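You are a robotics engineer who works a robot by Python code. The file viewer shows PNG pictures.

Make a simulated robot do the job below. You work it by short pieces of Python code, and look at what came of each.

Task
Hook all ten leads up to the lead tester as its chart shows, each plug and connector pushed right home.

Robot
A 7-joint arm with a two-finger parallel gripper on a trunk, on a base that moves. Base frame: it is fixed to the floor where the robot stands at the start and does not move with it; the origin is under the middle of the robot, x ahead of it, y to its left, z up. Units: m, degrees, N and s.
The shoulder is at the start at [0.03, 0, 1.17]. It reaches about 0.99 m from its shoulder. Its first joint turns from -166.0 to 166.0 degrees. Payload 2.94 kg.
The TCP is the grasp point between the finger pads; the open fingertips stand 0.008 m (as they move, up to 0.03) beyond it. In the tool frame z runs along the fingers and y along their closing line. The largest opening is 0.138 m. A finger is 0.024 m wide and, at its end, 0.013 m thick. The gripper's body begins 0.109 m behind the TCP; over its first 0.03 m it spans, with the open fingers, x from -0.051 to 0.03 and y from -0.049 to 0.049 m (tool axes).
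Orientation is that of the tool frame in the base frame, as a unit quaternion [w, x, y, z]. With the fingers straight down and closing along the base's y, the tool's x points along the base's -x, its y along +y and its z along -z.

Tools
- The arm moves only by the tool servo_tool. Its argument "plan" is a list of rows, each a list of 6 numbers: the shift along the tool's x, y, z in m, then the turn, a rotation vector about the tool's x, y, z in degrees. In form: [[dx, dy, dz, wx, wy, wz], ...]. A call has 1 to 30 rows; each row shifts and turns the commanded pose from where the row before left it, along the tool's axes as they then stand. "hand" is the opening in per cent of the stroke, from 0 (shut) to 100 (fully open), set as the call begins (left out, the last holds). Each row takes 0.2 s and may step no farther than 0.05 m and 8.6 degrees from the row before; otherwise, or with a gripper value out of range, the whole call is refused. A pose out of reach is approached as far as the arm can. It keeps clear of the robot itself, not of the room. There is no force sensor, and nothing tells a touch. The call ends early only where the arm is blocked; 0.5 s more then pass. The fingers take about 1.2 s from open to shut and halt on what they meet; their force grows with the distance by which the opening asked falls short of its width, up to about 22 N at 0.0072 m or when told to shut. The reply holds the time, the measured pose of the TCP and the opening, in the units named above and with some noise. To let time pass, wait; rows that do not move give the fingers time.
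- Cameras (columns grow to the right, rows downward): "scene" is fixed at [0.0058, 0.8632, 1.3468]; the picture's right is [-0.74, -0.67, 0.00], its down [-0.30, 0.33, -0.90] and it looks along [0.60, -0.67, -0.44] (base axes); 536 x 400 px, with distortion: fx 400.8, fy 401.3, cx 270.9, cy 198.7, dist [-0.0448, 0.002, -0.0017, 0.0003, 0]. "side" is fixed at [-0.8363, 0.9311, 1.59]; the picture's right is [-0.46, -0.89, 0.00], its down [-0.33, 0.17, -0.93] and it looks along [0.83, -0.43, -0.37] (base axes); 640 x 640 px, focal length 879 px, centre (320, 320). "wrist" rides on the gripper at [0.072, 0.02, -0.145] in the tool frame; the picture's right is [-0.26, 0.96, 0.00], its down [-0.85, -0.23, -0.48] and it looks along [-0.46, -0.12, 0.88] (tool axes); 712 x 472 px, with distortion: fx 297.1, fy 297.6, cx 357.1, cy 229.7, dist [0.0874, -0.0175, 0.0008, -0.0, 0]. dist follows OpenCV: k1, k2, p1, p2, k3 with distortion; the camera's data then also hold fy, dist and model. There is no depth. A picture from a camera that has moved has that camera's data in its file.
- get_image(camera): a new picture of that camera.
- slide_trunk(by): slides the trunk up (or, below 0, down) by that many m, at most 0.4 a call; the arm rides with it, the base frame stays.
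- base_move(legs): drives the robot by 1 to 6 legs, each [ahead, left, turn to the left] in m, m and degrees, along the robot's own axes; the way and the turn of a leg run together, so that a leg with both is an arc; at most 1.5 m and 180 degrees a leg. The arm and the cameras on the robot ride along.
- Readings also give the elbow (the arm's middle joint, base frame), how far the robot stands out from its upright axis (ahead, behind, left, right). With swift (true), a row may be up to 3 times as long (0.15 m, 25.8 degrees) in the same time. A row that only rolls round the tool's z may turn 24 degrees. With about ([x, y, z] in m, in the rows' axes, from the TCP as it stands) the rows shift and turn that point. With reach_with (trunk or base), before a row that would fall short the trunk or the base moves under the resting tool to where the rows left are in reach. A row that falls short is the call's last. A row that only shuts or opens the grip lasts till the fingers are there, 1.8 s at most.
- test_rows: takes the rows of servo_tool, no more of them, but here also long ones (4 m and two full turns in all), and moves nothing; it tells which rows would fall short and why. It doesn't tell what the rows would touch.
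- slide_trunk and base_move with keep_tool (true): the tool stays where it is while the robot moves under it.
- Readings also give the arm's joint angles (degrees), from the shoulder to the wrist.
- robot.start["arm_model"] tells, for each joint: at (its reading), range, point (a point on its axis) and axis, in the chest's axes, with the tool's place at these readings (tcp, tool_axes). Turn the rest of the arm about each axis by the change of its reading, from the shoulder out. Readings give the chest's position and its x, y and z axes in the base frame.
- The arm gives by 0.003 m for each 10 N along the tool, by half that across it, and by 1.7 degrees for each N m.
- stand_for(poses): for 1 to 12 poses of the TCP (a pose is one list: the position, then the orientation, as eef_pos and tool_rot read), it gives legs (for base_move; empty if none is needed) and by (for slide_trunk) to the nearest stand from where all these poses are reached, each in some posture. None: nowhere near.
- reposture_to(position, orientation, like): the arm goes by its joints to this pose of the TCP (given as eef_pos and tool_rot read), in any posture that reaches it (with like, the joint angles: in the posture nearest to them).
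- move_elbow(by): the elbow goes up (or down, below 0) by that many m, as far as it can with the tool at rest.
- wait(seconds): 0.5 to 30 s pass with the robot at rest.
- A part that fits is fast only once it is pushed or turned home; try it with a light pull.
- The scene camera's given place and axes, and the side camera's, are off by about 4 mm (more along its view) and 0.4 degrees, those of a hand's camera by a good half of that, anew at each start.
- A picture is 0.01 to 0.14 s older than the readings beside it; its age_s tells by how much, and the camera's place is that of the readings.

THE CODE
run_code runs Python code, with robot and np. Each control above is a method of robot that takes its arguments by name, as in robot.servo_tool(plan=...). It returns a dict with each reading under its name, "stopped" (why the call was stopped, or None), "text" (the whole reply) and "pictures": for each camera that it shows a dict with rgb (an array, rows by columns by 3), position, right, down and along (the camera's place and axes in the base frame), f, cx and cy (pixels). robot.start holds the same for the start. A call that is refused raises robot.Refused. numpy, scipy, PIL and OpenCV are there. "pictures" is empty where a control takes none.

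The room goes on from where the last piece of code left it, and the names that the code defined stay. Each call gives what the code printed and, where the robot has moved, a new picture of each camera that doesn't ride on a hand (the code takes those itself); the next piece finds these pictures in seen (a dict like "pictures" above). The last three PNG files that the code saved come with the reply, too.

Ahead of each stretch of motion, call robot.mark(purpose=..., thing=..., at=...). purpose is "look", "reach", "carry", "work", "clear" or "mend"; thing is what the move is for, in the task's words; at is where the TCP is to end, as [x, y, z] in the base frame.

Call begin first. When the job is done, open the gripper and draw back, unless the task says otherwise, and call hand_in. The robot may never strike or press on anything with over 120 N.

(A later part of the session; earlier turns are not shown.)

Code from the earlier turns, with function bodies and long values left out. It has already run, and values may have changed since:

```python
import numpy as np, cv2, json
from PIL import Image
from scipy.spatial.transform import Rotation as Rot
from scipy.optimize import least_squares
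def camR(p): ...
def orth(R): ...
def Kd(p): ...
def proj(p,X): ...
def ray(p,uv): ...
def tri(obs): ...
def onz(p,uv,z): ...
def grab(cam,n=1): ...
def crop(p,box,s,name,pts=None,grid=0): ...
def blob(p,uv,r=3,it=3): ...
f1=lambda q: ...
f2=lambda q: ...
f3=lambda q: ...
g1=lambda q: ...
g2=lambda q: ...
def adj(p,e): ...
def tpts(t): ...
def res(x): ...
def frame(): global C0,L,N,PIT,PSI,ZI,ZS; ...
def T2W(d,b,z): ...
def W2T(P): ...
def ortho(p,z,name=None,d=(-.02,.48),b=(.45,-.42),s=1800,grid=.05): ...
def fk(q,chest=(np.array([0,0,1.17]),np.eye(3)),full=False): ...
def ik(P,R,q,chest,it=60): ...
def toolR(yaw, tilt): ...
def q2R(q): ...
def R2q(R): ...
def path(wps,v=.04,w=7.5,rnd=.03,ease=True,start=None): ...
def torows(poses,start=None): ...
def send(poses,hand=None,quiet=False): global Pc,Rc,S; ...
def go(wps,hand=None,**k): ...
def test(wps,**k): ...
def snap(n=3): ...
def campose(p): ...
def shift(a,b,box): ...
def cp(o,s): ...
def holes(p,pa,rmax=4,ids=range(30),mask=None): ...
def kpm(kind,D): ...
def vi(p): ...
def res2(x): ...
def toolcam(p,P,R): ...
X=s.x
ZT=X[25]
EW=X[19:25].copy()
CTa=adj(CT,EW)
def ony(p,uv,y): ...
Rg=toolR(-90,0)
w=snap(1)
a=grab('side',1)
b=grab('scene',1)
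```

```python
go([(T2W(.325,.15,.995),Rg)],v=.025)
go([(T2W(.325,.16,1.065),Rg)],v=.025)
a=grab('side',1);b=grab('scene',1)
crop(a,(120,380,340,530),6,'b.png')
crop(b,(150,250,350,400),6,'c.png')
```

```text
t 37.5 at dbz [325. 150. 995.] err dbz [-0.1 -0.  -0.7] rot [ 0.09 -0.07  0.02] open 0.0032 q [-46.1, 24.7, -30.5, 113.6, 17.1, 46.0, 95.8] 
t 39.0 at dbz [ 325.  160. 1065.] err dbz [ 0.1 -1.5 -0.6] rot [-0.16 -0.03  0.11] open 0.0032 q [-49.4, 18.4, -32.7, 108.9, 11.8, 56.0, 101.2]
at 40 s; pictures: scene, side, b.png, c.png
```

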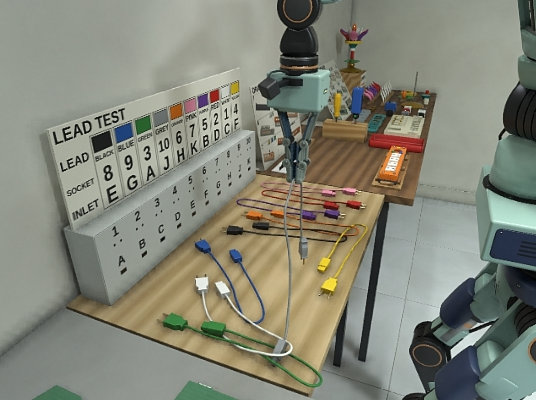

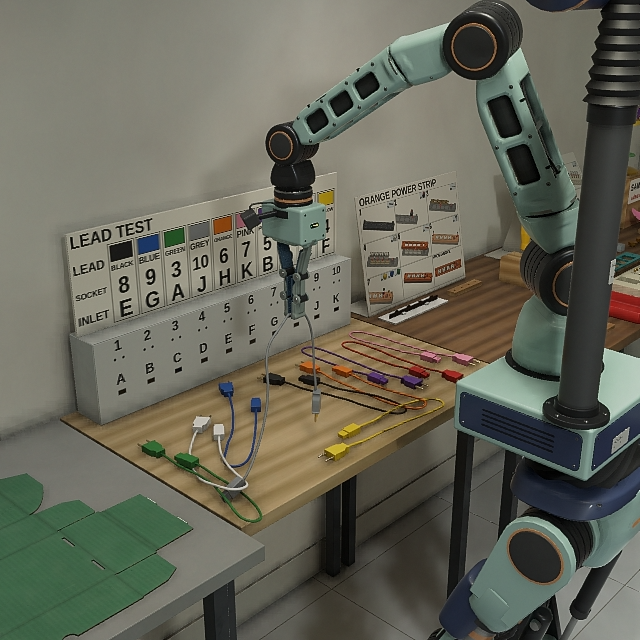

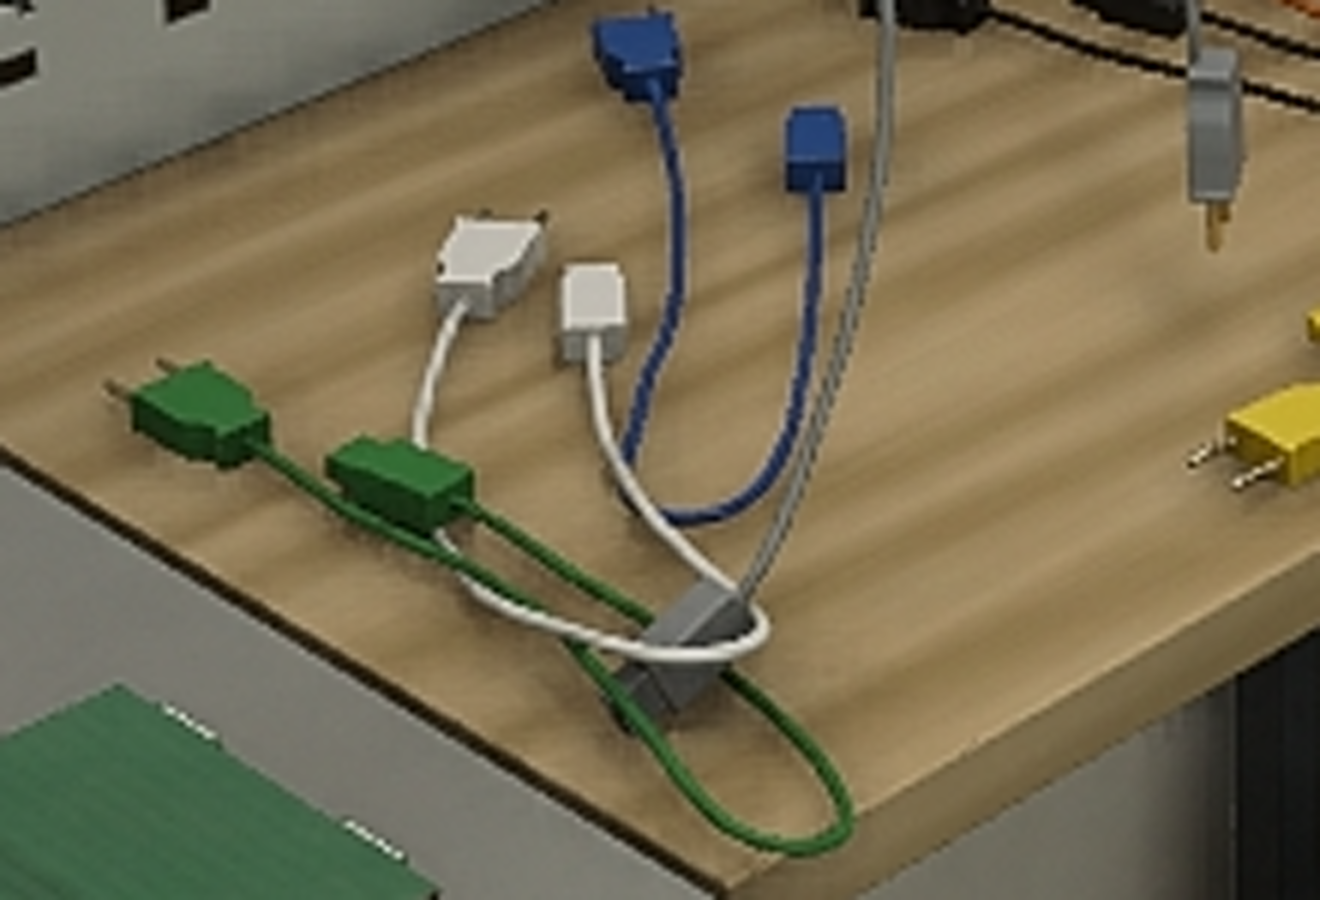

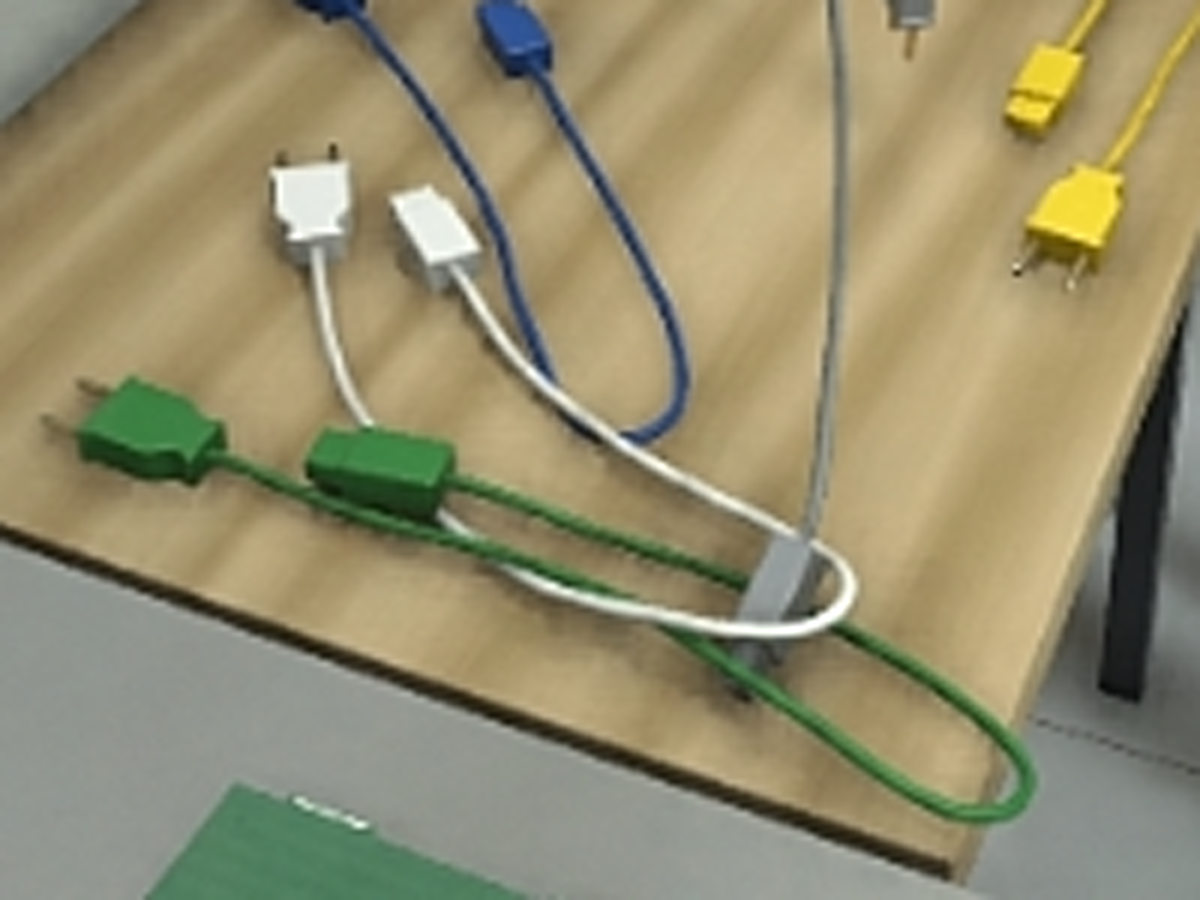

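```python
a=grab('side',3);b=grab('scene',3)
aa=adj(a,X[13:19]);ba=adj(b,X[7:13])
fa=cp((120,380),6);fb=cp((150,250),6)
for nm,p,q in[('cable exit',(745,597),(813,545)),('nose',(625,725),(745,690)),('white U',(762,632),(852,590)),('green U',(800,850),(985,815)),('white over green',(580,635),(640,612)),('gc rear',(462,500),(450,482)),('plug tip',(1216,248),(911,55))]:
    P,e=tri([(aa,fa(p)),(ba,fb(q))]);print(nm,((W2T(P)-[0,0,ZT])*1000).round(1),e)
crop(a,(195,465,275,530),16,'b.png')
crop(b,(245,320,330,395),15,'c.png')
```

```text
cable exit [373.6 328.3  27.3] [array([-0.1,  0.1]), array([ 0. , -0.1])]
nose [367.2 366.5   2.5] [array([ 0.4, -0.5]), array([-0.3,  0.6])]
white U [389.7 337.6  26.3] [array([-0.5,  0.6]), array([ 0.3, -0.7])]
green U [443.  374.2  -0.8] [array([-0.8,  0.9]), array([ 0.5, -1.1])]
white over green [328.5 351.5   5.3] [array([-0.5,  0.6]), array([ 0.3, -0.6])]
gc rear [254.2 332.3  10.3] [array([-0.2,  0.3]), array([ 0.2, -0.3])]
plug tip [317.6  77.5  20.3] [array([ 0.6, -1.4]), array([-0.3,  1.2])]
at 46 s; pictures: b.png, c.png
```

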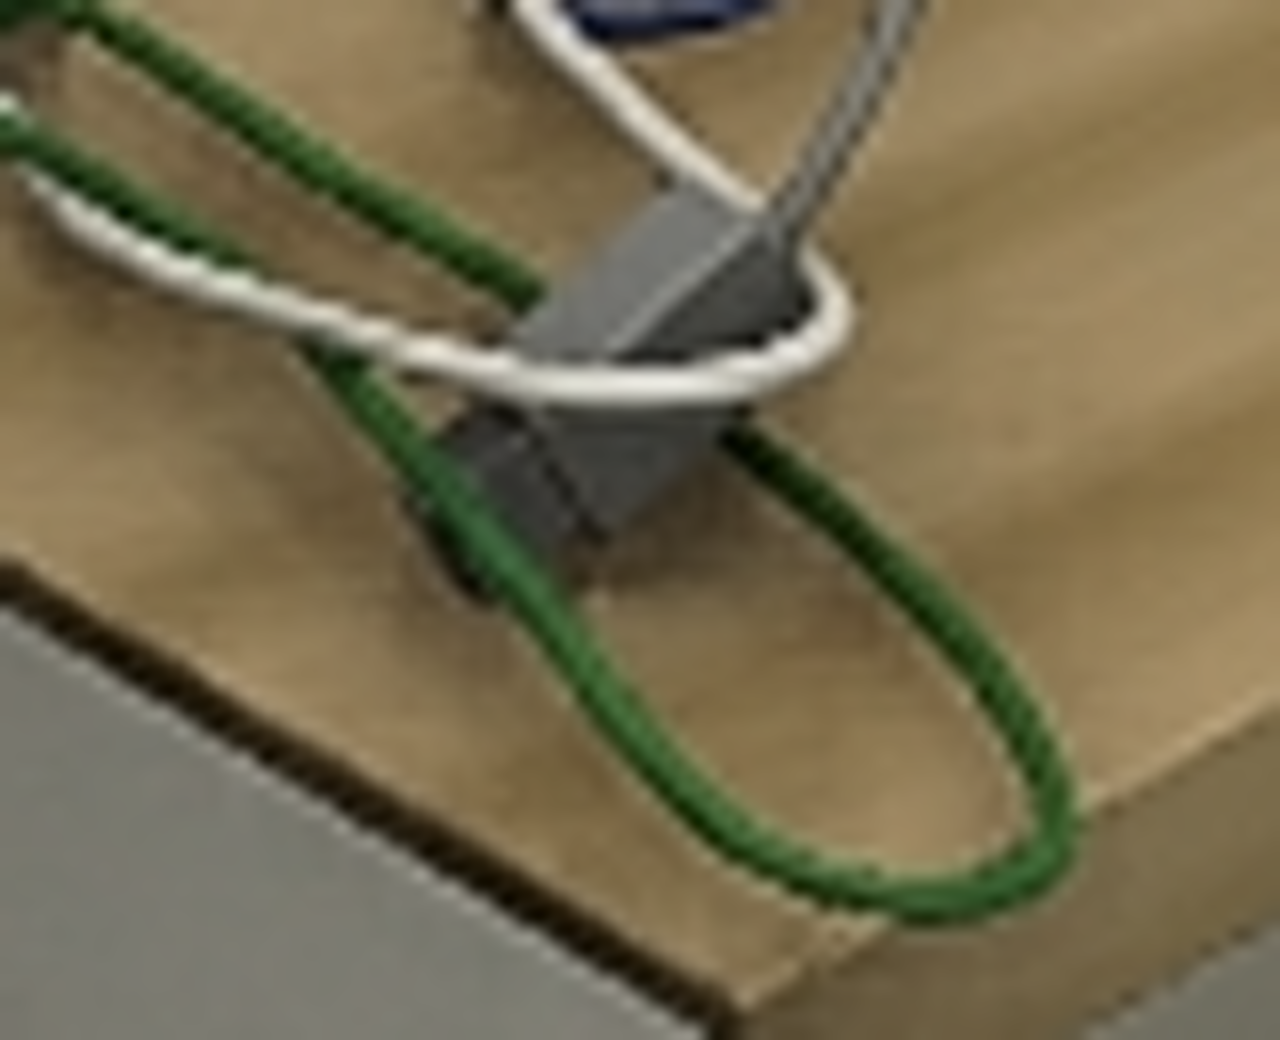

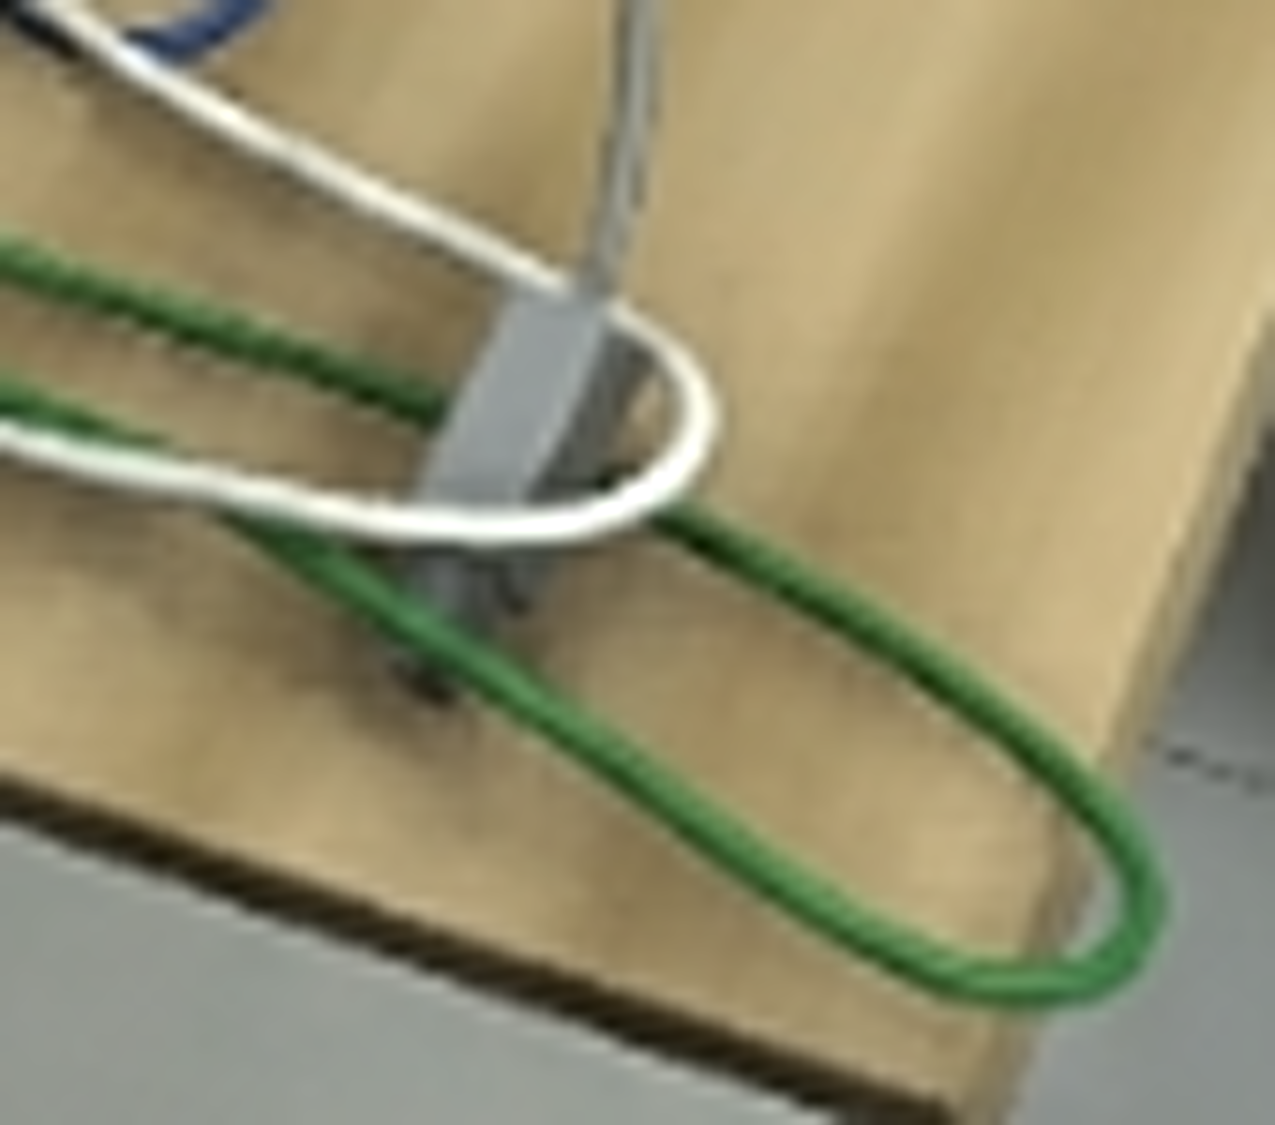

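```python
go([(T2W(.26,.235,1.078),Rg),(T2W(.165,.255,1.078),Rg)],v=.025)
a=grab('side',1);b=grab('scene',1)
crop(a,(120,380,340,530),6,'b.png')
crop(b,(150,250,350,400),6,'c.png')
```

```text
t 49.7 at dbz [ 165.  255. 1078.] err dbz [-1.   1.2  0.5] rot [ 0.09 -0.07  0.11] open 0.0032 q [-38.1, 46.7, -27.0, 59.9, 19.8, 77.4, 104.2]
at 51 s; pictures: scene, side, b.png, c.png
```

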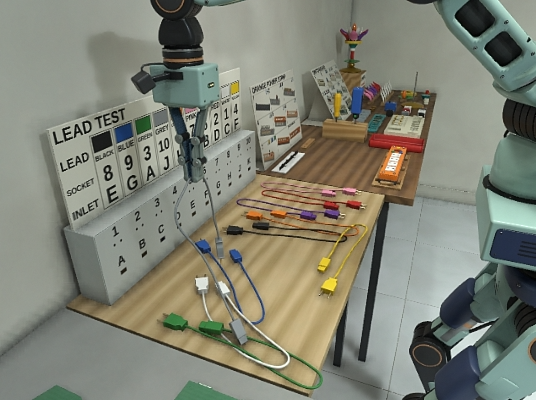

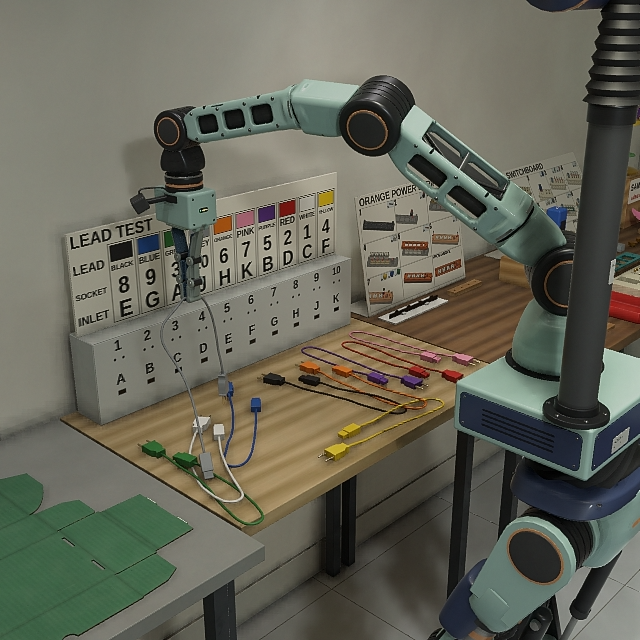

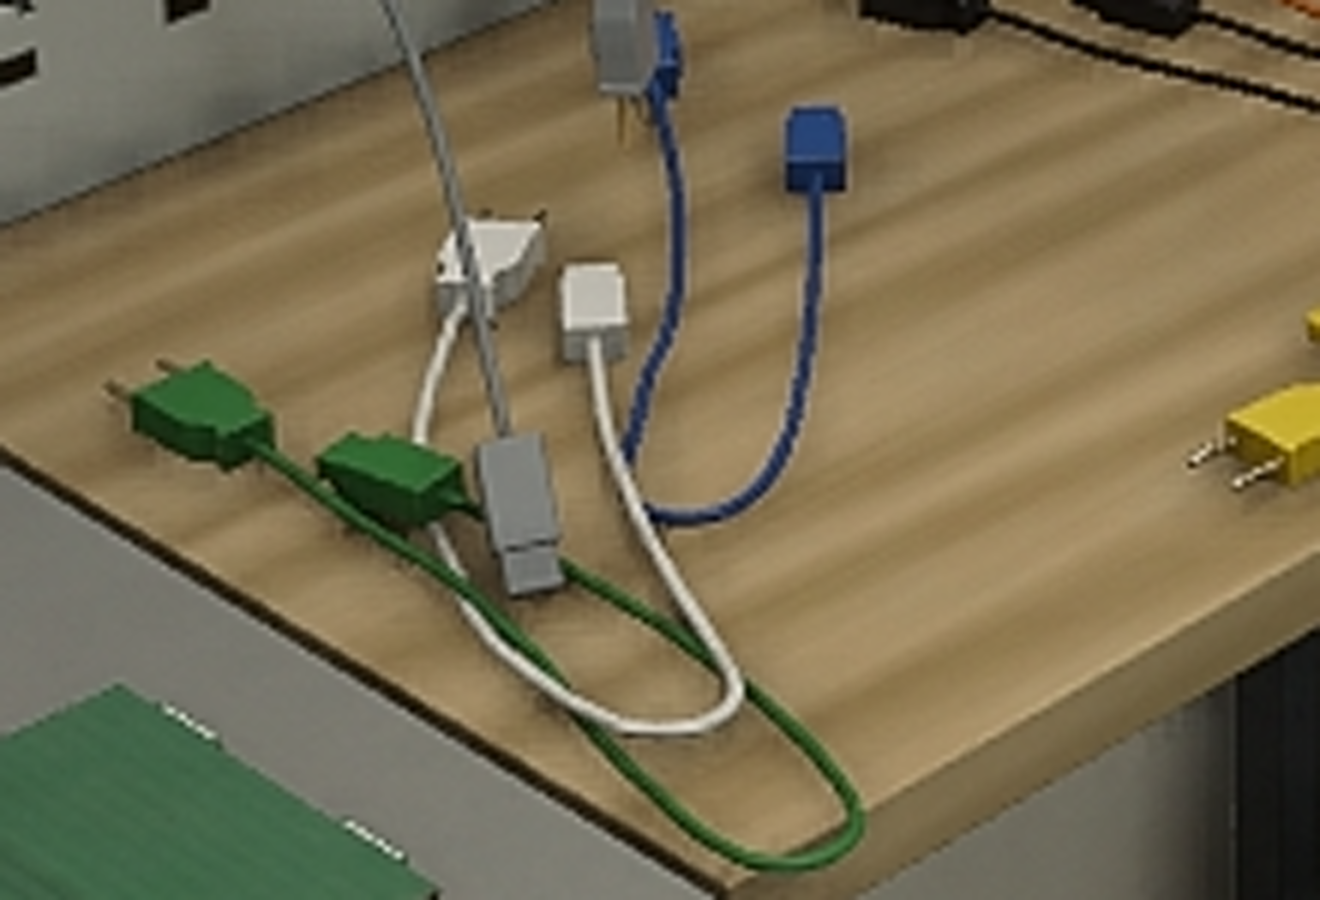

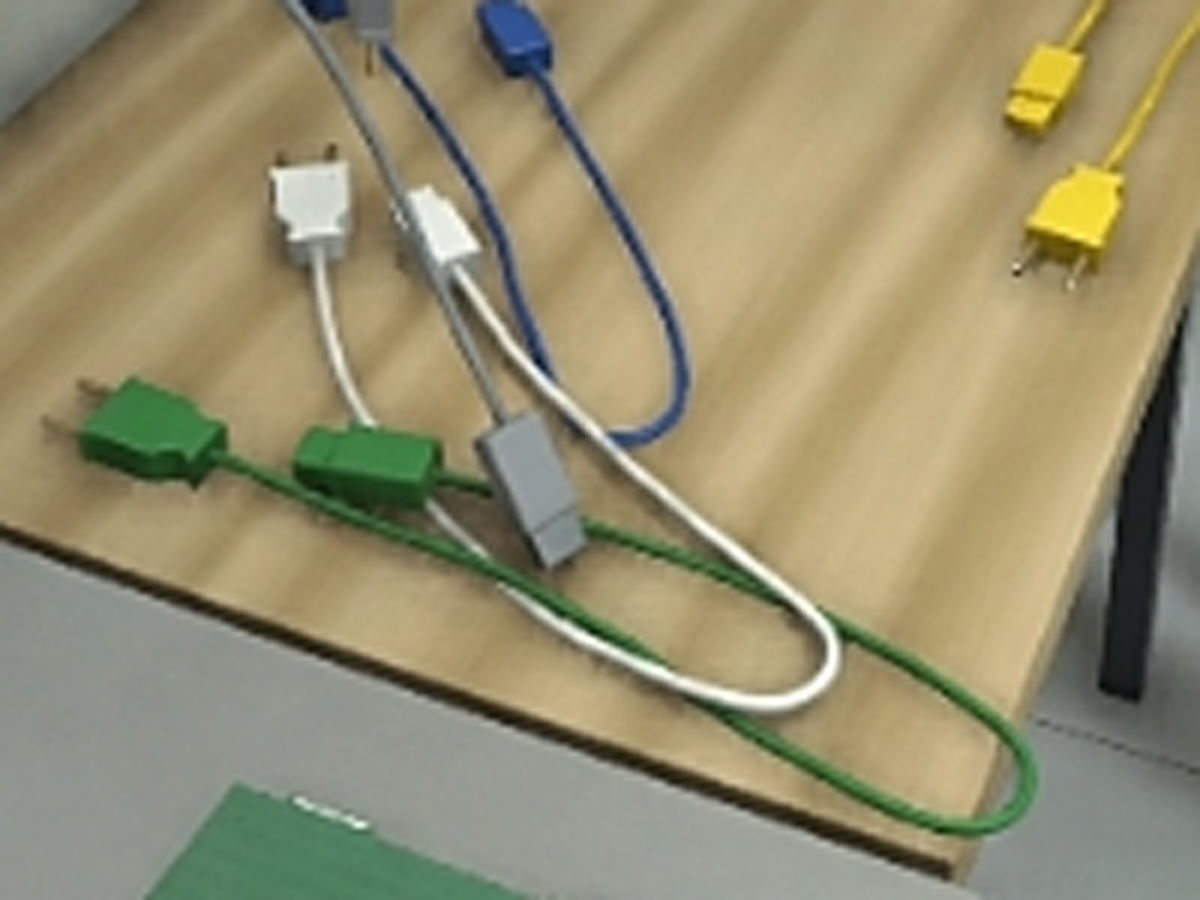

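```python
robot.mark(purpose='carry',thing='grey lead',at=T2W(.355,.29,.86).round(3).tolist())
R0=toolR(0,0)
go([(T2W(.20,.24,1.17),toolR(-80,0)),(T2W(.29,.03,1.17),R0),(T2W(.295,.02,1.14),R0)],v=.025,w=6)
a=grab('side',1);b=grab('scene',1)
crop(a,(170,250,400,500),4,'b.png')
crop(b,(190,130,390,340),5,'c.png')
```

```text
t 55.9 at dbz [ 295.   20. 1140.] err dbz [-0.1 -0.2 -1.1] rot [-0.26  0.19 -0.06] open 0.0032 q [-21.2, 12.0, -20.9, 101.7, 4.4, 67.4, -1.2]
at 57 s; pictures: scene, side, b.png, c.png
```

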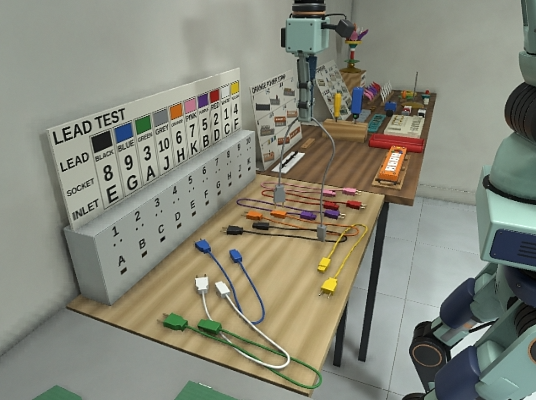

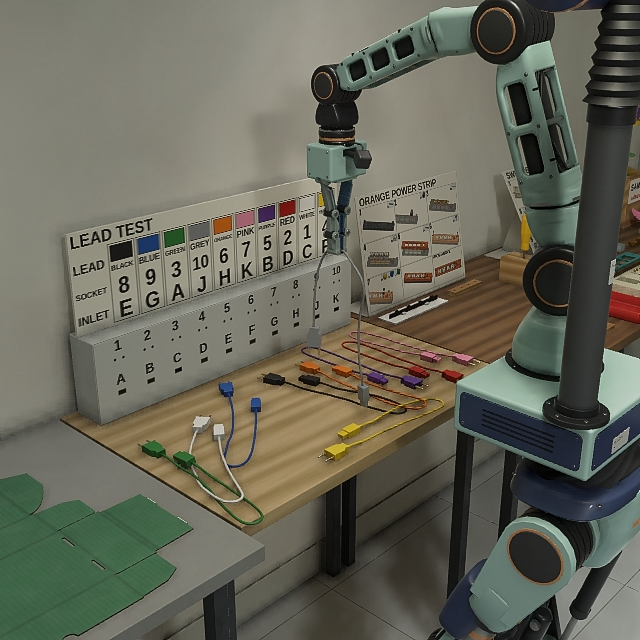

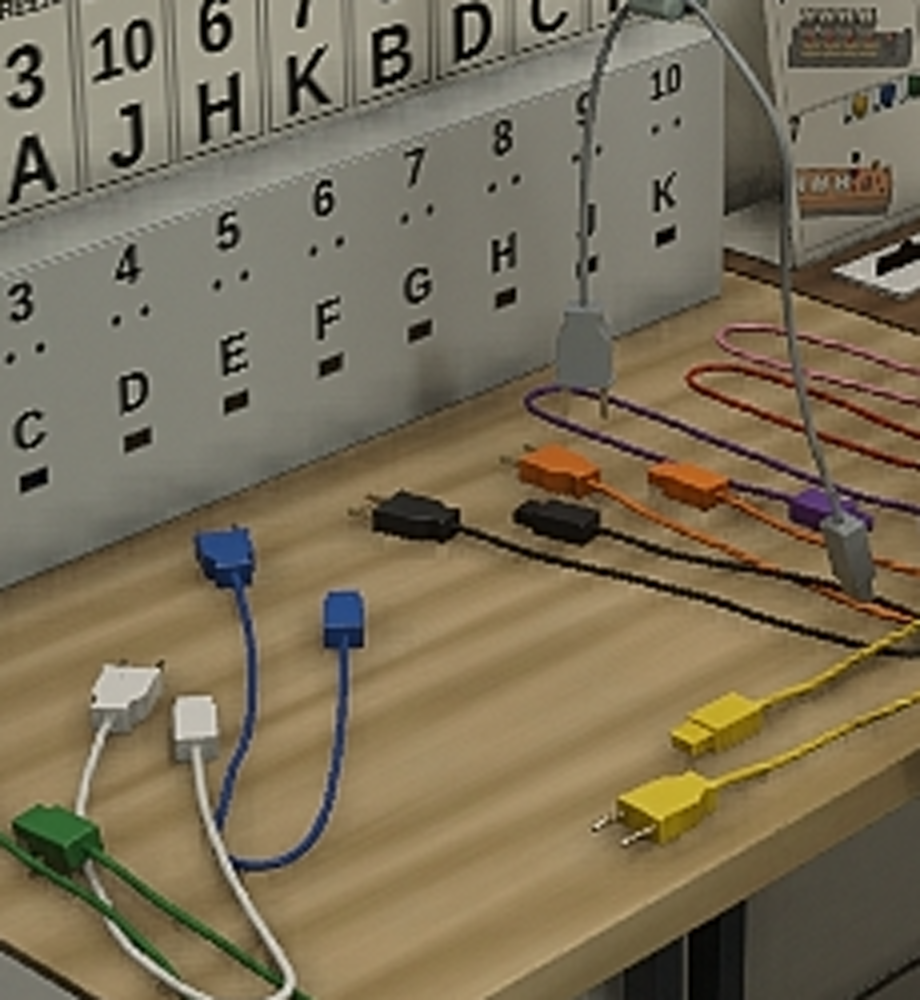

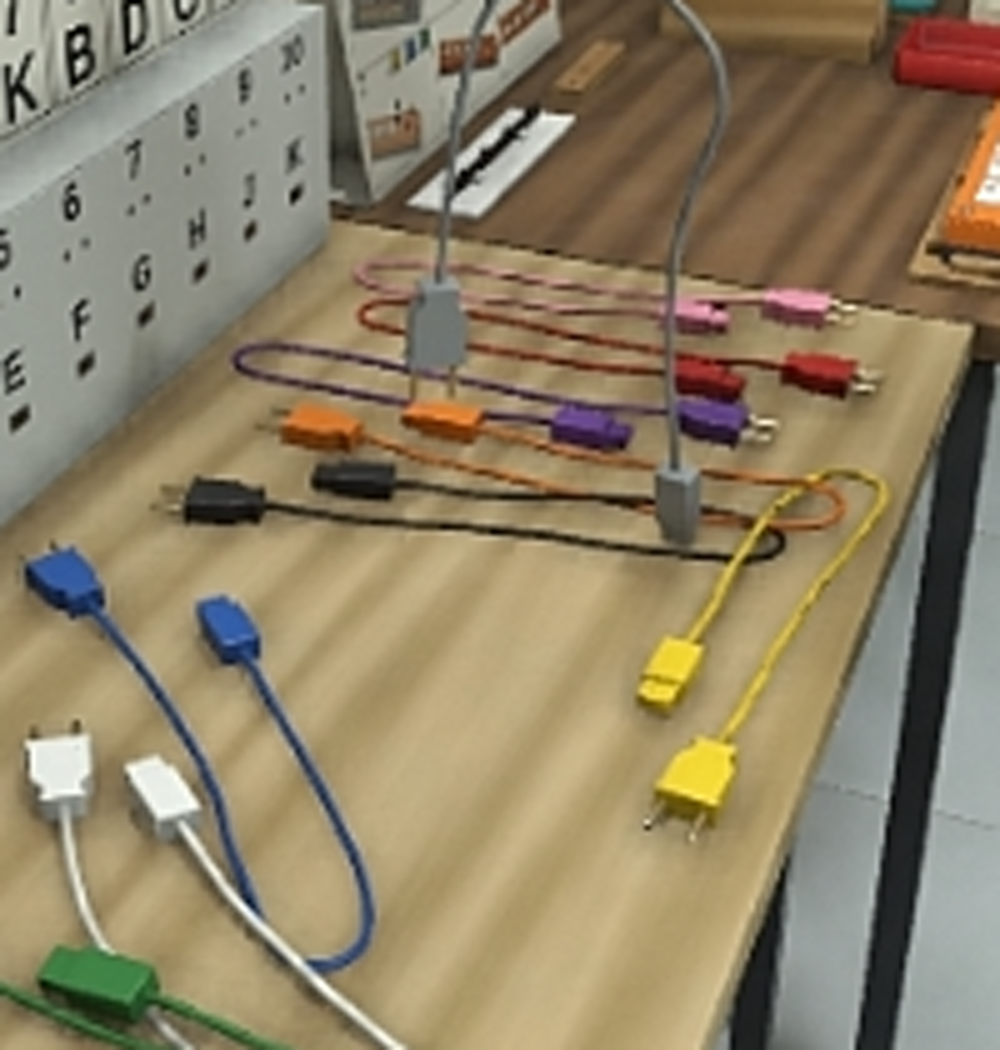

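```python
go([(T2W(.29,.02,1.105),R0),(T2W(.30,.06,1.075),R0),(T2W(.345,.10,1.04),R0),(T2W(.35,.19,.96),R0),(T2W(.345,.27,.865),R0)],v=.022)
a=grab('side',1);b=grab('scene',1);w=snap(1)
crop(a,(150,340,400,520),5,'b.png')
crop(b,(190,190,390,380),5,'c.png');crop(w,(0,0,712,472),2,'a.png')
```

```text
t 65.1 at dbz [345. 270. 865.] err dbz [-0.1 -2.  -1.4] rot [ 0.02 -0.11  0.06] open 0.0032 q [-43.0, 41.7, -9.8, 107.7, 12.3, 31.5, 24.8]
at 65 s; pictures: scene, side, b.png, c.png, a.png
```

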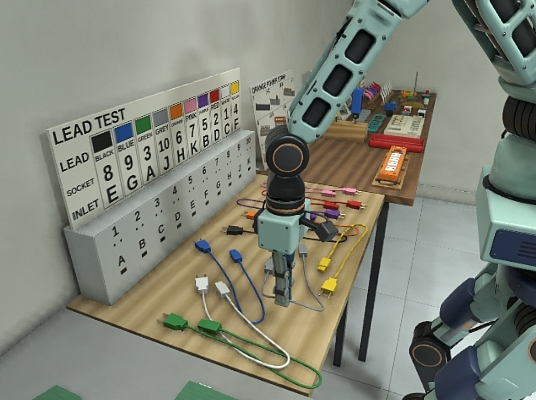

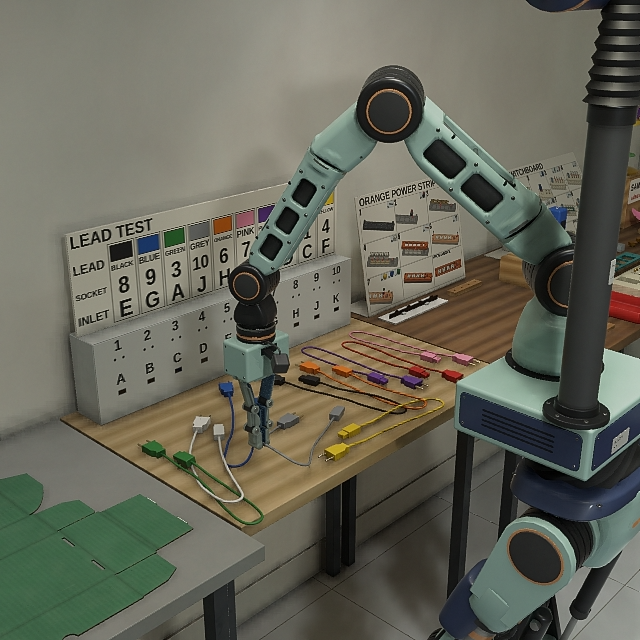

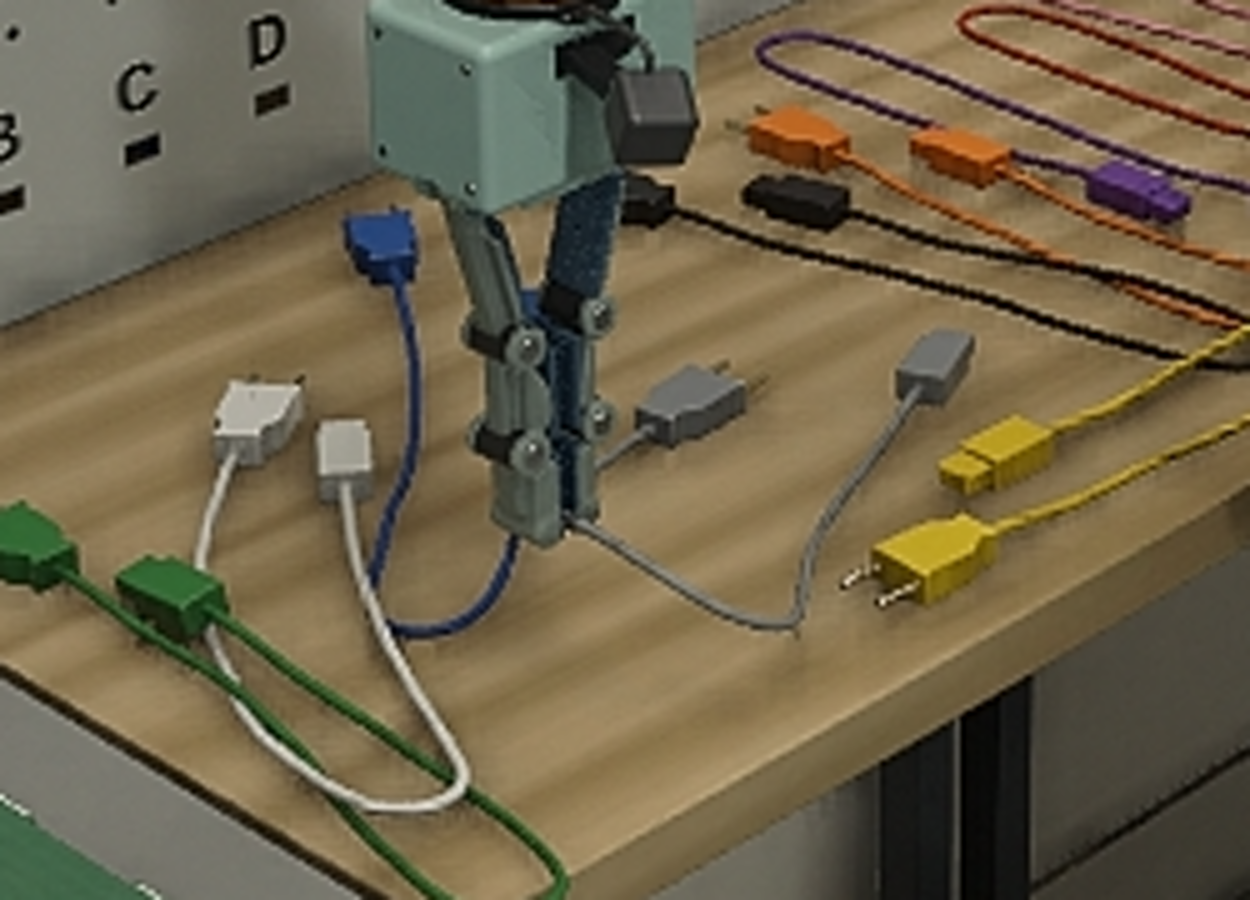

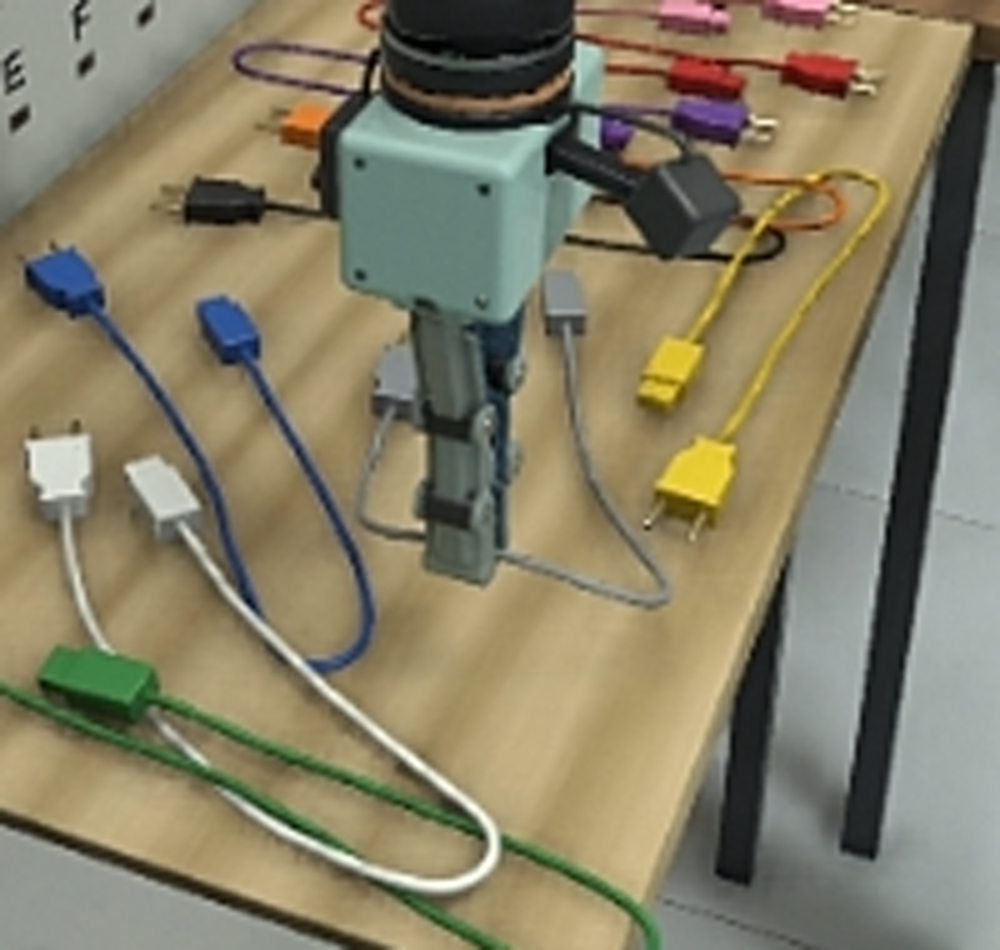

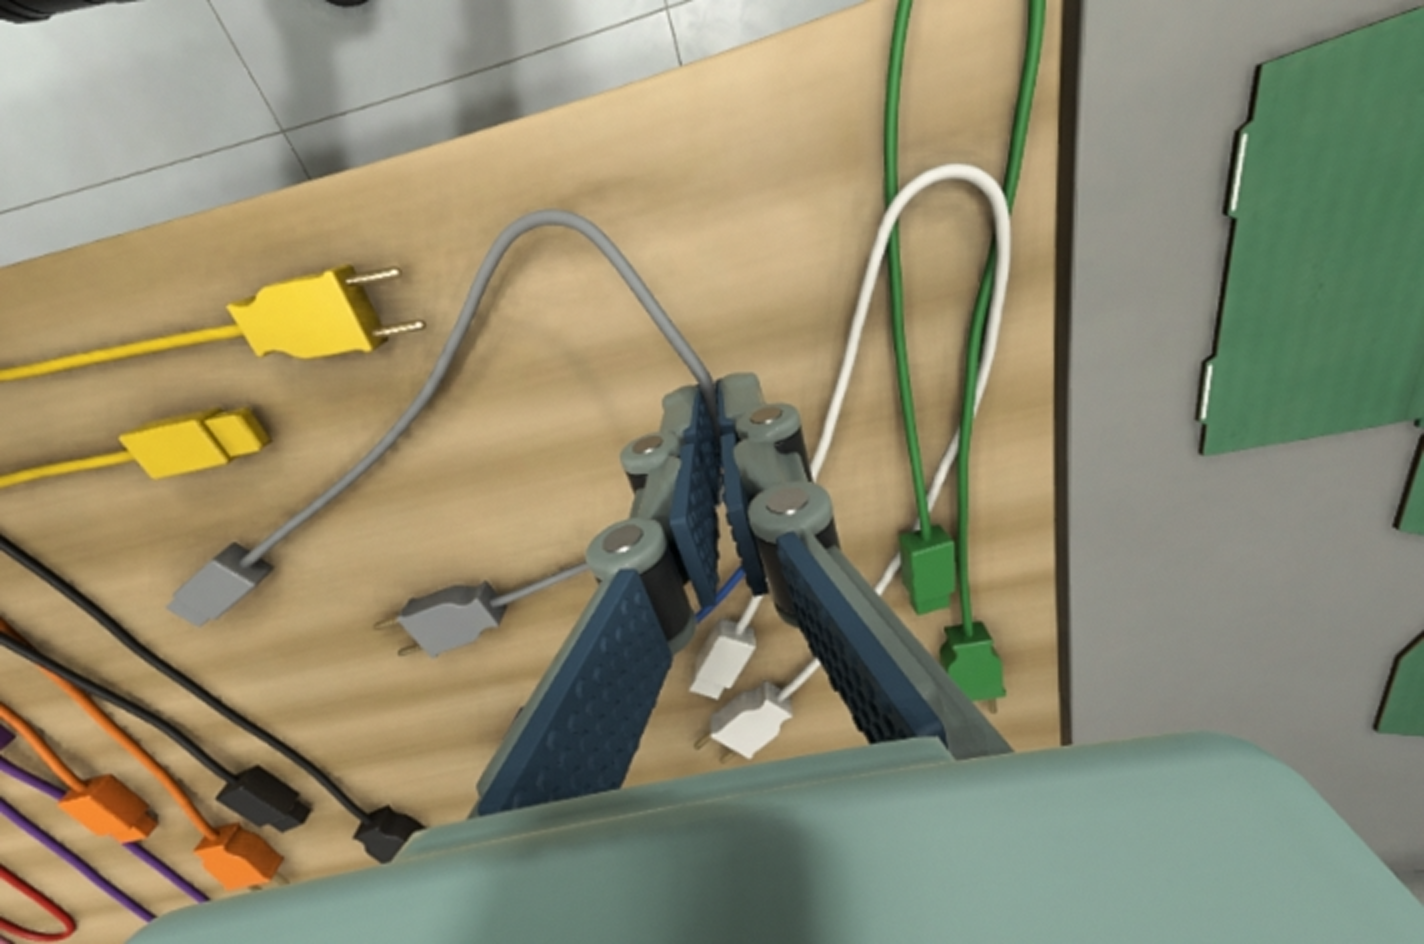

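```python
from scipy.ndimage import map_coordinates, gaussian_filter
TIP=.0265;TILT=20;HC=.0062
def prism_edges(poly,h,skip=()):
    E=[];n=len(poly)
    for i in range(n):
        a,b=poly[i],poly[(i+1)%n]
        if i in skip: continue
        E.append(([*a,h],[*b,h],1.));E.append(([*a,-h],[*b,-h],.4))
    return E
def mkmodel(kind):
    if kind=='c':
        Lc,w,h,Ln,wn,hn=DIM['c']
        E=prism_edges([(0,w),(-Lc,w),(-Lc,-w),(0,-w)],h)+prism_edges([(Ln,wn),(0,wn),(0,-wn),(Ln,-wn)],hn,skip=(1,))
        for x,y in[(0,w),(-Lc,w),(-Lc,-w),(0,-w)]:E.append(([x,y,-h],[x,y,h],.4))
        B=[([-Lc,-w,-h],[0,w,h]),([0,-wn,-hn],[Ln,wn,hn])]
    else:
        Lp,wf,wm,wr,h,Lpin=DIM['p']
        E=[]
        for z,wt in((h,1.),(-h,.4)):
            E+=[([0,wf,z],[0,-wf,z],wt),([-Lp,wr,z],[-Lp,-wr,z],wt),([-.005,wm,z],[-.022,wm,z],wt),([-.005,-wm,z],[-.022,-wm,z],wt)]
        B=[([-.026,-wm,-h],[0,wm,h]),([-Lp,-wr,-h],[-.026,wr,h]),([-.003,-wf,-h],[0,wf,h])]
    P=[];T=[];Wt=[]
    for a,b,wt in E:
        a,b=np.array(a),np.array(b);l=np.linalg.norm(b-a);n=max(2,int(l/.0015))
        for f in np.linspace(.0012/l,1-.0012/l,n):P.append(a+(b-a)*f);T.append((b-a)/l);Wt.append(wt)
    return np.array(P),np.array(T),np.array(Wt),B
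DIM={'c':[.031,.0095,.0062,.0128,.00775,.0031],'p':[.040,.0143,.013,.0093,.0063,.019]}
def hitbox(P,c,lo,hi,shr=0.):
    d=c-P;d=np.where(np.abs(d)<1e-9,1e-9,d);t1=(np.array(lo)+shr-P)/d;t2=(np.array(hi)-shr-P)/d
    tn=np.minimum(t1,t2).max(1);tf=np.maximum(t1,t2).min(1);return (tf>np.maximum(tn,0))&(tn<1)
def handocc(Pt,op):
    c=CTa['position'];o=op/2;m=hitbox(Pt,c,[-.053,-.06,-.14],[.0325,.051,-.107])
    for s in(1,-1):
        bx=[([-.0128,o+.0002,-.014],[.0128,o+.014,TIP+.001]),([-.0165,o+.002,-.024],[.0165,o+.024,-.004]),([-.014,o-.0003,-.052],[.014,o+.02,-.014]),([-.018,o+.002,-.068],[.018,o+.027,-.043])]
        for f in np.linspace(0,1,5):
            y=(o+.001)*(1-f)+.024*f;z=-.064*(1-f)-.109*f;bx.append(([-.017,y-.002,z-.007],[.017,y+.024,z+.007]))
        for lo,hi in bx:
            lo,hi=np.array(lo),np.array(hi)
            if s<0: lo[1],hi[1]=-hi[1],-lo[1]
            m|=hitbox(Pt,c,lo,hi)
    return m
def cam2tool(pa):
    R=orth(camR(pa)).T@orth(camR(CTa));return np.array(pa['position'])-R@CTa['position'],R
def samples(kind,pa,t,R,op,face=False):
    P,T,Wt,B=mkmodel(kind);c=R.T@(np.array(pa['position'])-t)
    if kind=='p':
        for y in(.0095,-.0095):
            v=c-[.012,y,0];n=np.cross([1,0,0],v);n/=np.linalg.norm(n)
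            for x in np.arange(.003,.0171,.0012):
                for s in(1,-1):P=np.r_[P,[np.array([x,y,0])+s*n*.002]];T=np.r_[T,[[1,0,0]]];Wt=np.r_[Wt,.7]
    vis=np.ones(len(P),bool)
    for lo,hi in B: vis&=~hitbox(P,c,lo,hi,.0002)
    Pw=P@R.T+t
    if op is not None:
        pt,Rt=cam2tool(pa);vis&=~handocc((Pw-pt)@Rt,op)
    if face: vis&=W2T(Pw)[:,0]>-.0005
    uv=proj(pa,Pw);H,W=pa['rgb'].shape[:2];vis&=(uv[:,0]>5)&(uv[:,0]<W-6)&(uv[:,1]>5)&(uv[:,1]<H-6)
    return P[vis],T[vis],Wt[vis]
def profiles(img,uv,n,t,off):
    q=uv[:,None,None,:]+off[None,:,None,None]*n[:,None,None,:]+np.array([-.8,0,.8])[None,None,:,None]*t[:,None,None,:]
    return np.stack([map_coordinates(img[...,k],[q[...,1],q[...,0]],order=1,mode='nearest').mean(2) for k in range(3)],-1)
def imgn(pa,P,T,t,R):
    Pw=P@R.T+t;uv=proj(pa,Pw);tt=proj(pa,Pw+T@R.T*1e-3)-uv;tt/=np.linalg.norm(tt,axis=1)[:,None];return uv,tt,np.c_[-tt[:,1],tt[:,0]]
def fitobj(kind,pa,t0,R0,sig,op=None,search=None,face=False,it=(3,2,1.5,1.5)):
    # sig: prior sigmas of x,y,z (m), roll,pitch,yaw (deg) in the object's frame
    img=pa['rgb'].astype(float);img=np.sqrt(img)*16;sig=np.r_[sig[:3],np.radians(sig[3:])]
    pose=lambda x:(t0+R0@x[:3],R0@Rot.from_rotvec(x[3:]).as_matrix())
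    x=np.zeros(6)
    if search:
        g=gaussian_filter(img,(1,1,0));gy,gx=np.gradient(g,axis=(0,1));Jxx=(gx*gx).sum(2);Jxy=(gx*gy).sum(2);Jyy=(gy*gy).sum(2)
        P,T,Wt=samples(kind,pa,t0,R0,op,face);best=-1;sp,sa=search
        gr=np.arange(-sp,sp+1e-6,.0008);D=np.array([[a,b,0] for a in gr for b in gr])
        for an in np.arange(-sa,sa+.1,2.):
            Rr=Rot.from_euler('z',an,degrees=True).as_matrix();cc=np.array([-.012,0,0]);sh=cc-Rr@cc
            uv,tt,n=imgn(pa,P,T,t0+R0@sh,R0@Rr)
            Pw=((P@Rr.T+sh)[None]+D[:,None]).reshape(-1,3)@R0.T+t0;u=proj(pa,Pw).round().astype(int)
            u[:,0]=u[:,0].clip(0,img.shape[1]-1);u[:,1]=u[:,1].clip(0,img.shape[0]-1);u=u.reshape(len(D),len(P),2)
            e=Jxx[u[...,1],u[...,0]]*n[:,0]**2+2*Jxy[u[...,1],u[...,0]]*n[:,0]*n[:,1]+Jyy[u[...,1],u[...,0]]*n[:,1]**2
            sc=(np.minimum(np.sqrt(np.abs(e)),18)*Wt).sum(1);k=sc.argmax()
            if sc[k]>best:best=sc[k];x=np.r_[D[k]+sh,0,0,np.radians(an)]
    for rad in it:
        t,R=pose(x);P,T,Wt=samples(kind,pa,t,R,op,face);uv,tt,n=imgn(pa,P,T,t,R)
        off=np.arange(-rad-1,rad+1.01,.25);pr=profiles(img,uv,n,tt,off)
        g=np.linalg.norm(pr[:,6:]-pr[:,:-6],axis=2)/1.5;o=off[3:-3]
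        pk=(g[:,1:-1]>=g[:,2:])&(g[:,1:-1]>=g[:,:-2]);sc=g[:,1:-1]*pk*np.exp(-o[1:-1]**2/(2*rad**2));k=sc.argmax(1)+1;ii=np.arange(len(P))
        a,b,c=g[ii,k-1],g[ii,k],g[ii,k+1];dd=o[k]+.25*np.clip(.5*(a-c)/np.minimum(a-2*b+c,-1e-6),-1,1)
        w=Wt*np.clip(b/20,0,1)*(sc.max(1)>3);tg=uv+n*dd[:,None]
        def f(x):
            t,R=pose(x);return np.r_[((proj(pa,P@R.T+t)-tg)*n).sum(1)*w/.5,x/sig]
        def loss(z):
            r=np.empty((3,len(z)));r[0]=np.log1p(z);r[1]=1/(1+z);r[2]=-1/(1+z)**2;r[0,-6:]=z[-6:];r[1,-6:]=1;r[2,-6:]=0;return r
        s=least_squares(f,x,loss=loss,x_scale=sig);x=s.x
    t,R=pose(x);rr=((proj(pa,P@R.T+t)-tg)*n).sum(1)
    return dict(t=t,R=R,x=np.r_[x[:3]*1000,np.degrees(x[3:])].round(2),uv=proj(pa,P@R.T+t),tg=tg[w>.15],rms=round(float(np.median(np.abs(rr[w>.15]))),2),n=int((w>.15).sum()),P=P,rr=rr,w=w,nrm=n)
def show(pa,F,name=None,half=60,s=7,extra=None):
    c=proj(pa,F['t'])[0] if F is not None else np.mean(extra,0);H,W=pa['rgb'].shape[:2]
    x0=int(np.clip(c[0]-half,0,W-2*half));y0=int(np.clip(c[1]-half,0,H-2*half));a=crop(pa,(x0,y0,x0+2*half,y0+2*half),s,None)
    m=lambda q:(int(round((q[0]-x0+.5)*s-.5)),int(round((q[1]-y0+.5)*s-.5)))
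    if F is not None:
        for q in F['uv']:cv2.circle(a,m(q),1,(255,0,255),-1)
    if extra is not None:
        for q in extra:cv2.circle(a,m(q),2,(0,255,255),-1)
    if name:Image.fromarray(a).save(name)
    return a
def objR(yaw): return Rot.from_euler('z',PSI+np.radians(yaw)).as_matrix()
def desc(t,R):
    e=Rot.from_matrix(objR(0).T@R).as_euler('ZYX',degrees=True);q=W2T(t)*1000;return 'd %.1f b %.1f h %.1f yaw %.1f pitch(down) %.1f roll %.1f'%(q[0],q[1],q[2]-ZT*1000,*e)
def graspT(kind,t,yaw,up=0.,tilt=None,gx=None):
    tilt=TILT if tilt is None else tilt
    R=toolR(yaw,tilt);f=objR(yaw)[:,0];gx=gx or (.0165 if kind=='c' else .0155)
    tip=np.array([t[0],t[1],ZT+.001+.012*np.sin(np.radians(abs(tilt)))+up])-f*gx
    return tip-R[:,2]*TIP,R
w=snap(2);wa=adj(w,EW)
ortho(wa,ZT+.0125,'a.png',d=(.08,.46),b=(.42,-.02),s=3000,grid=.02)
```

```text
at 65 s; pictures: a.png
```

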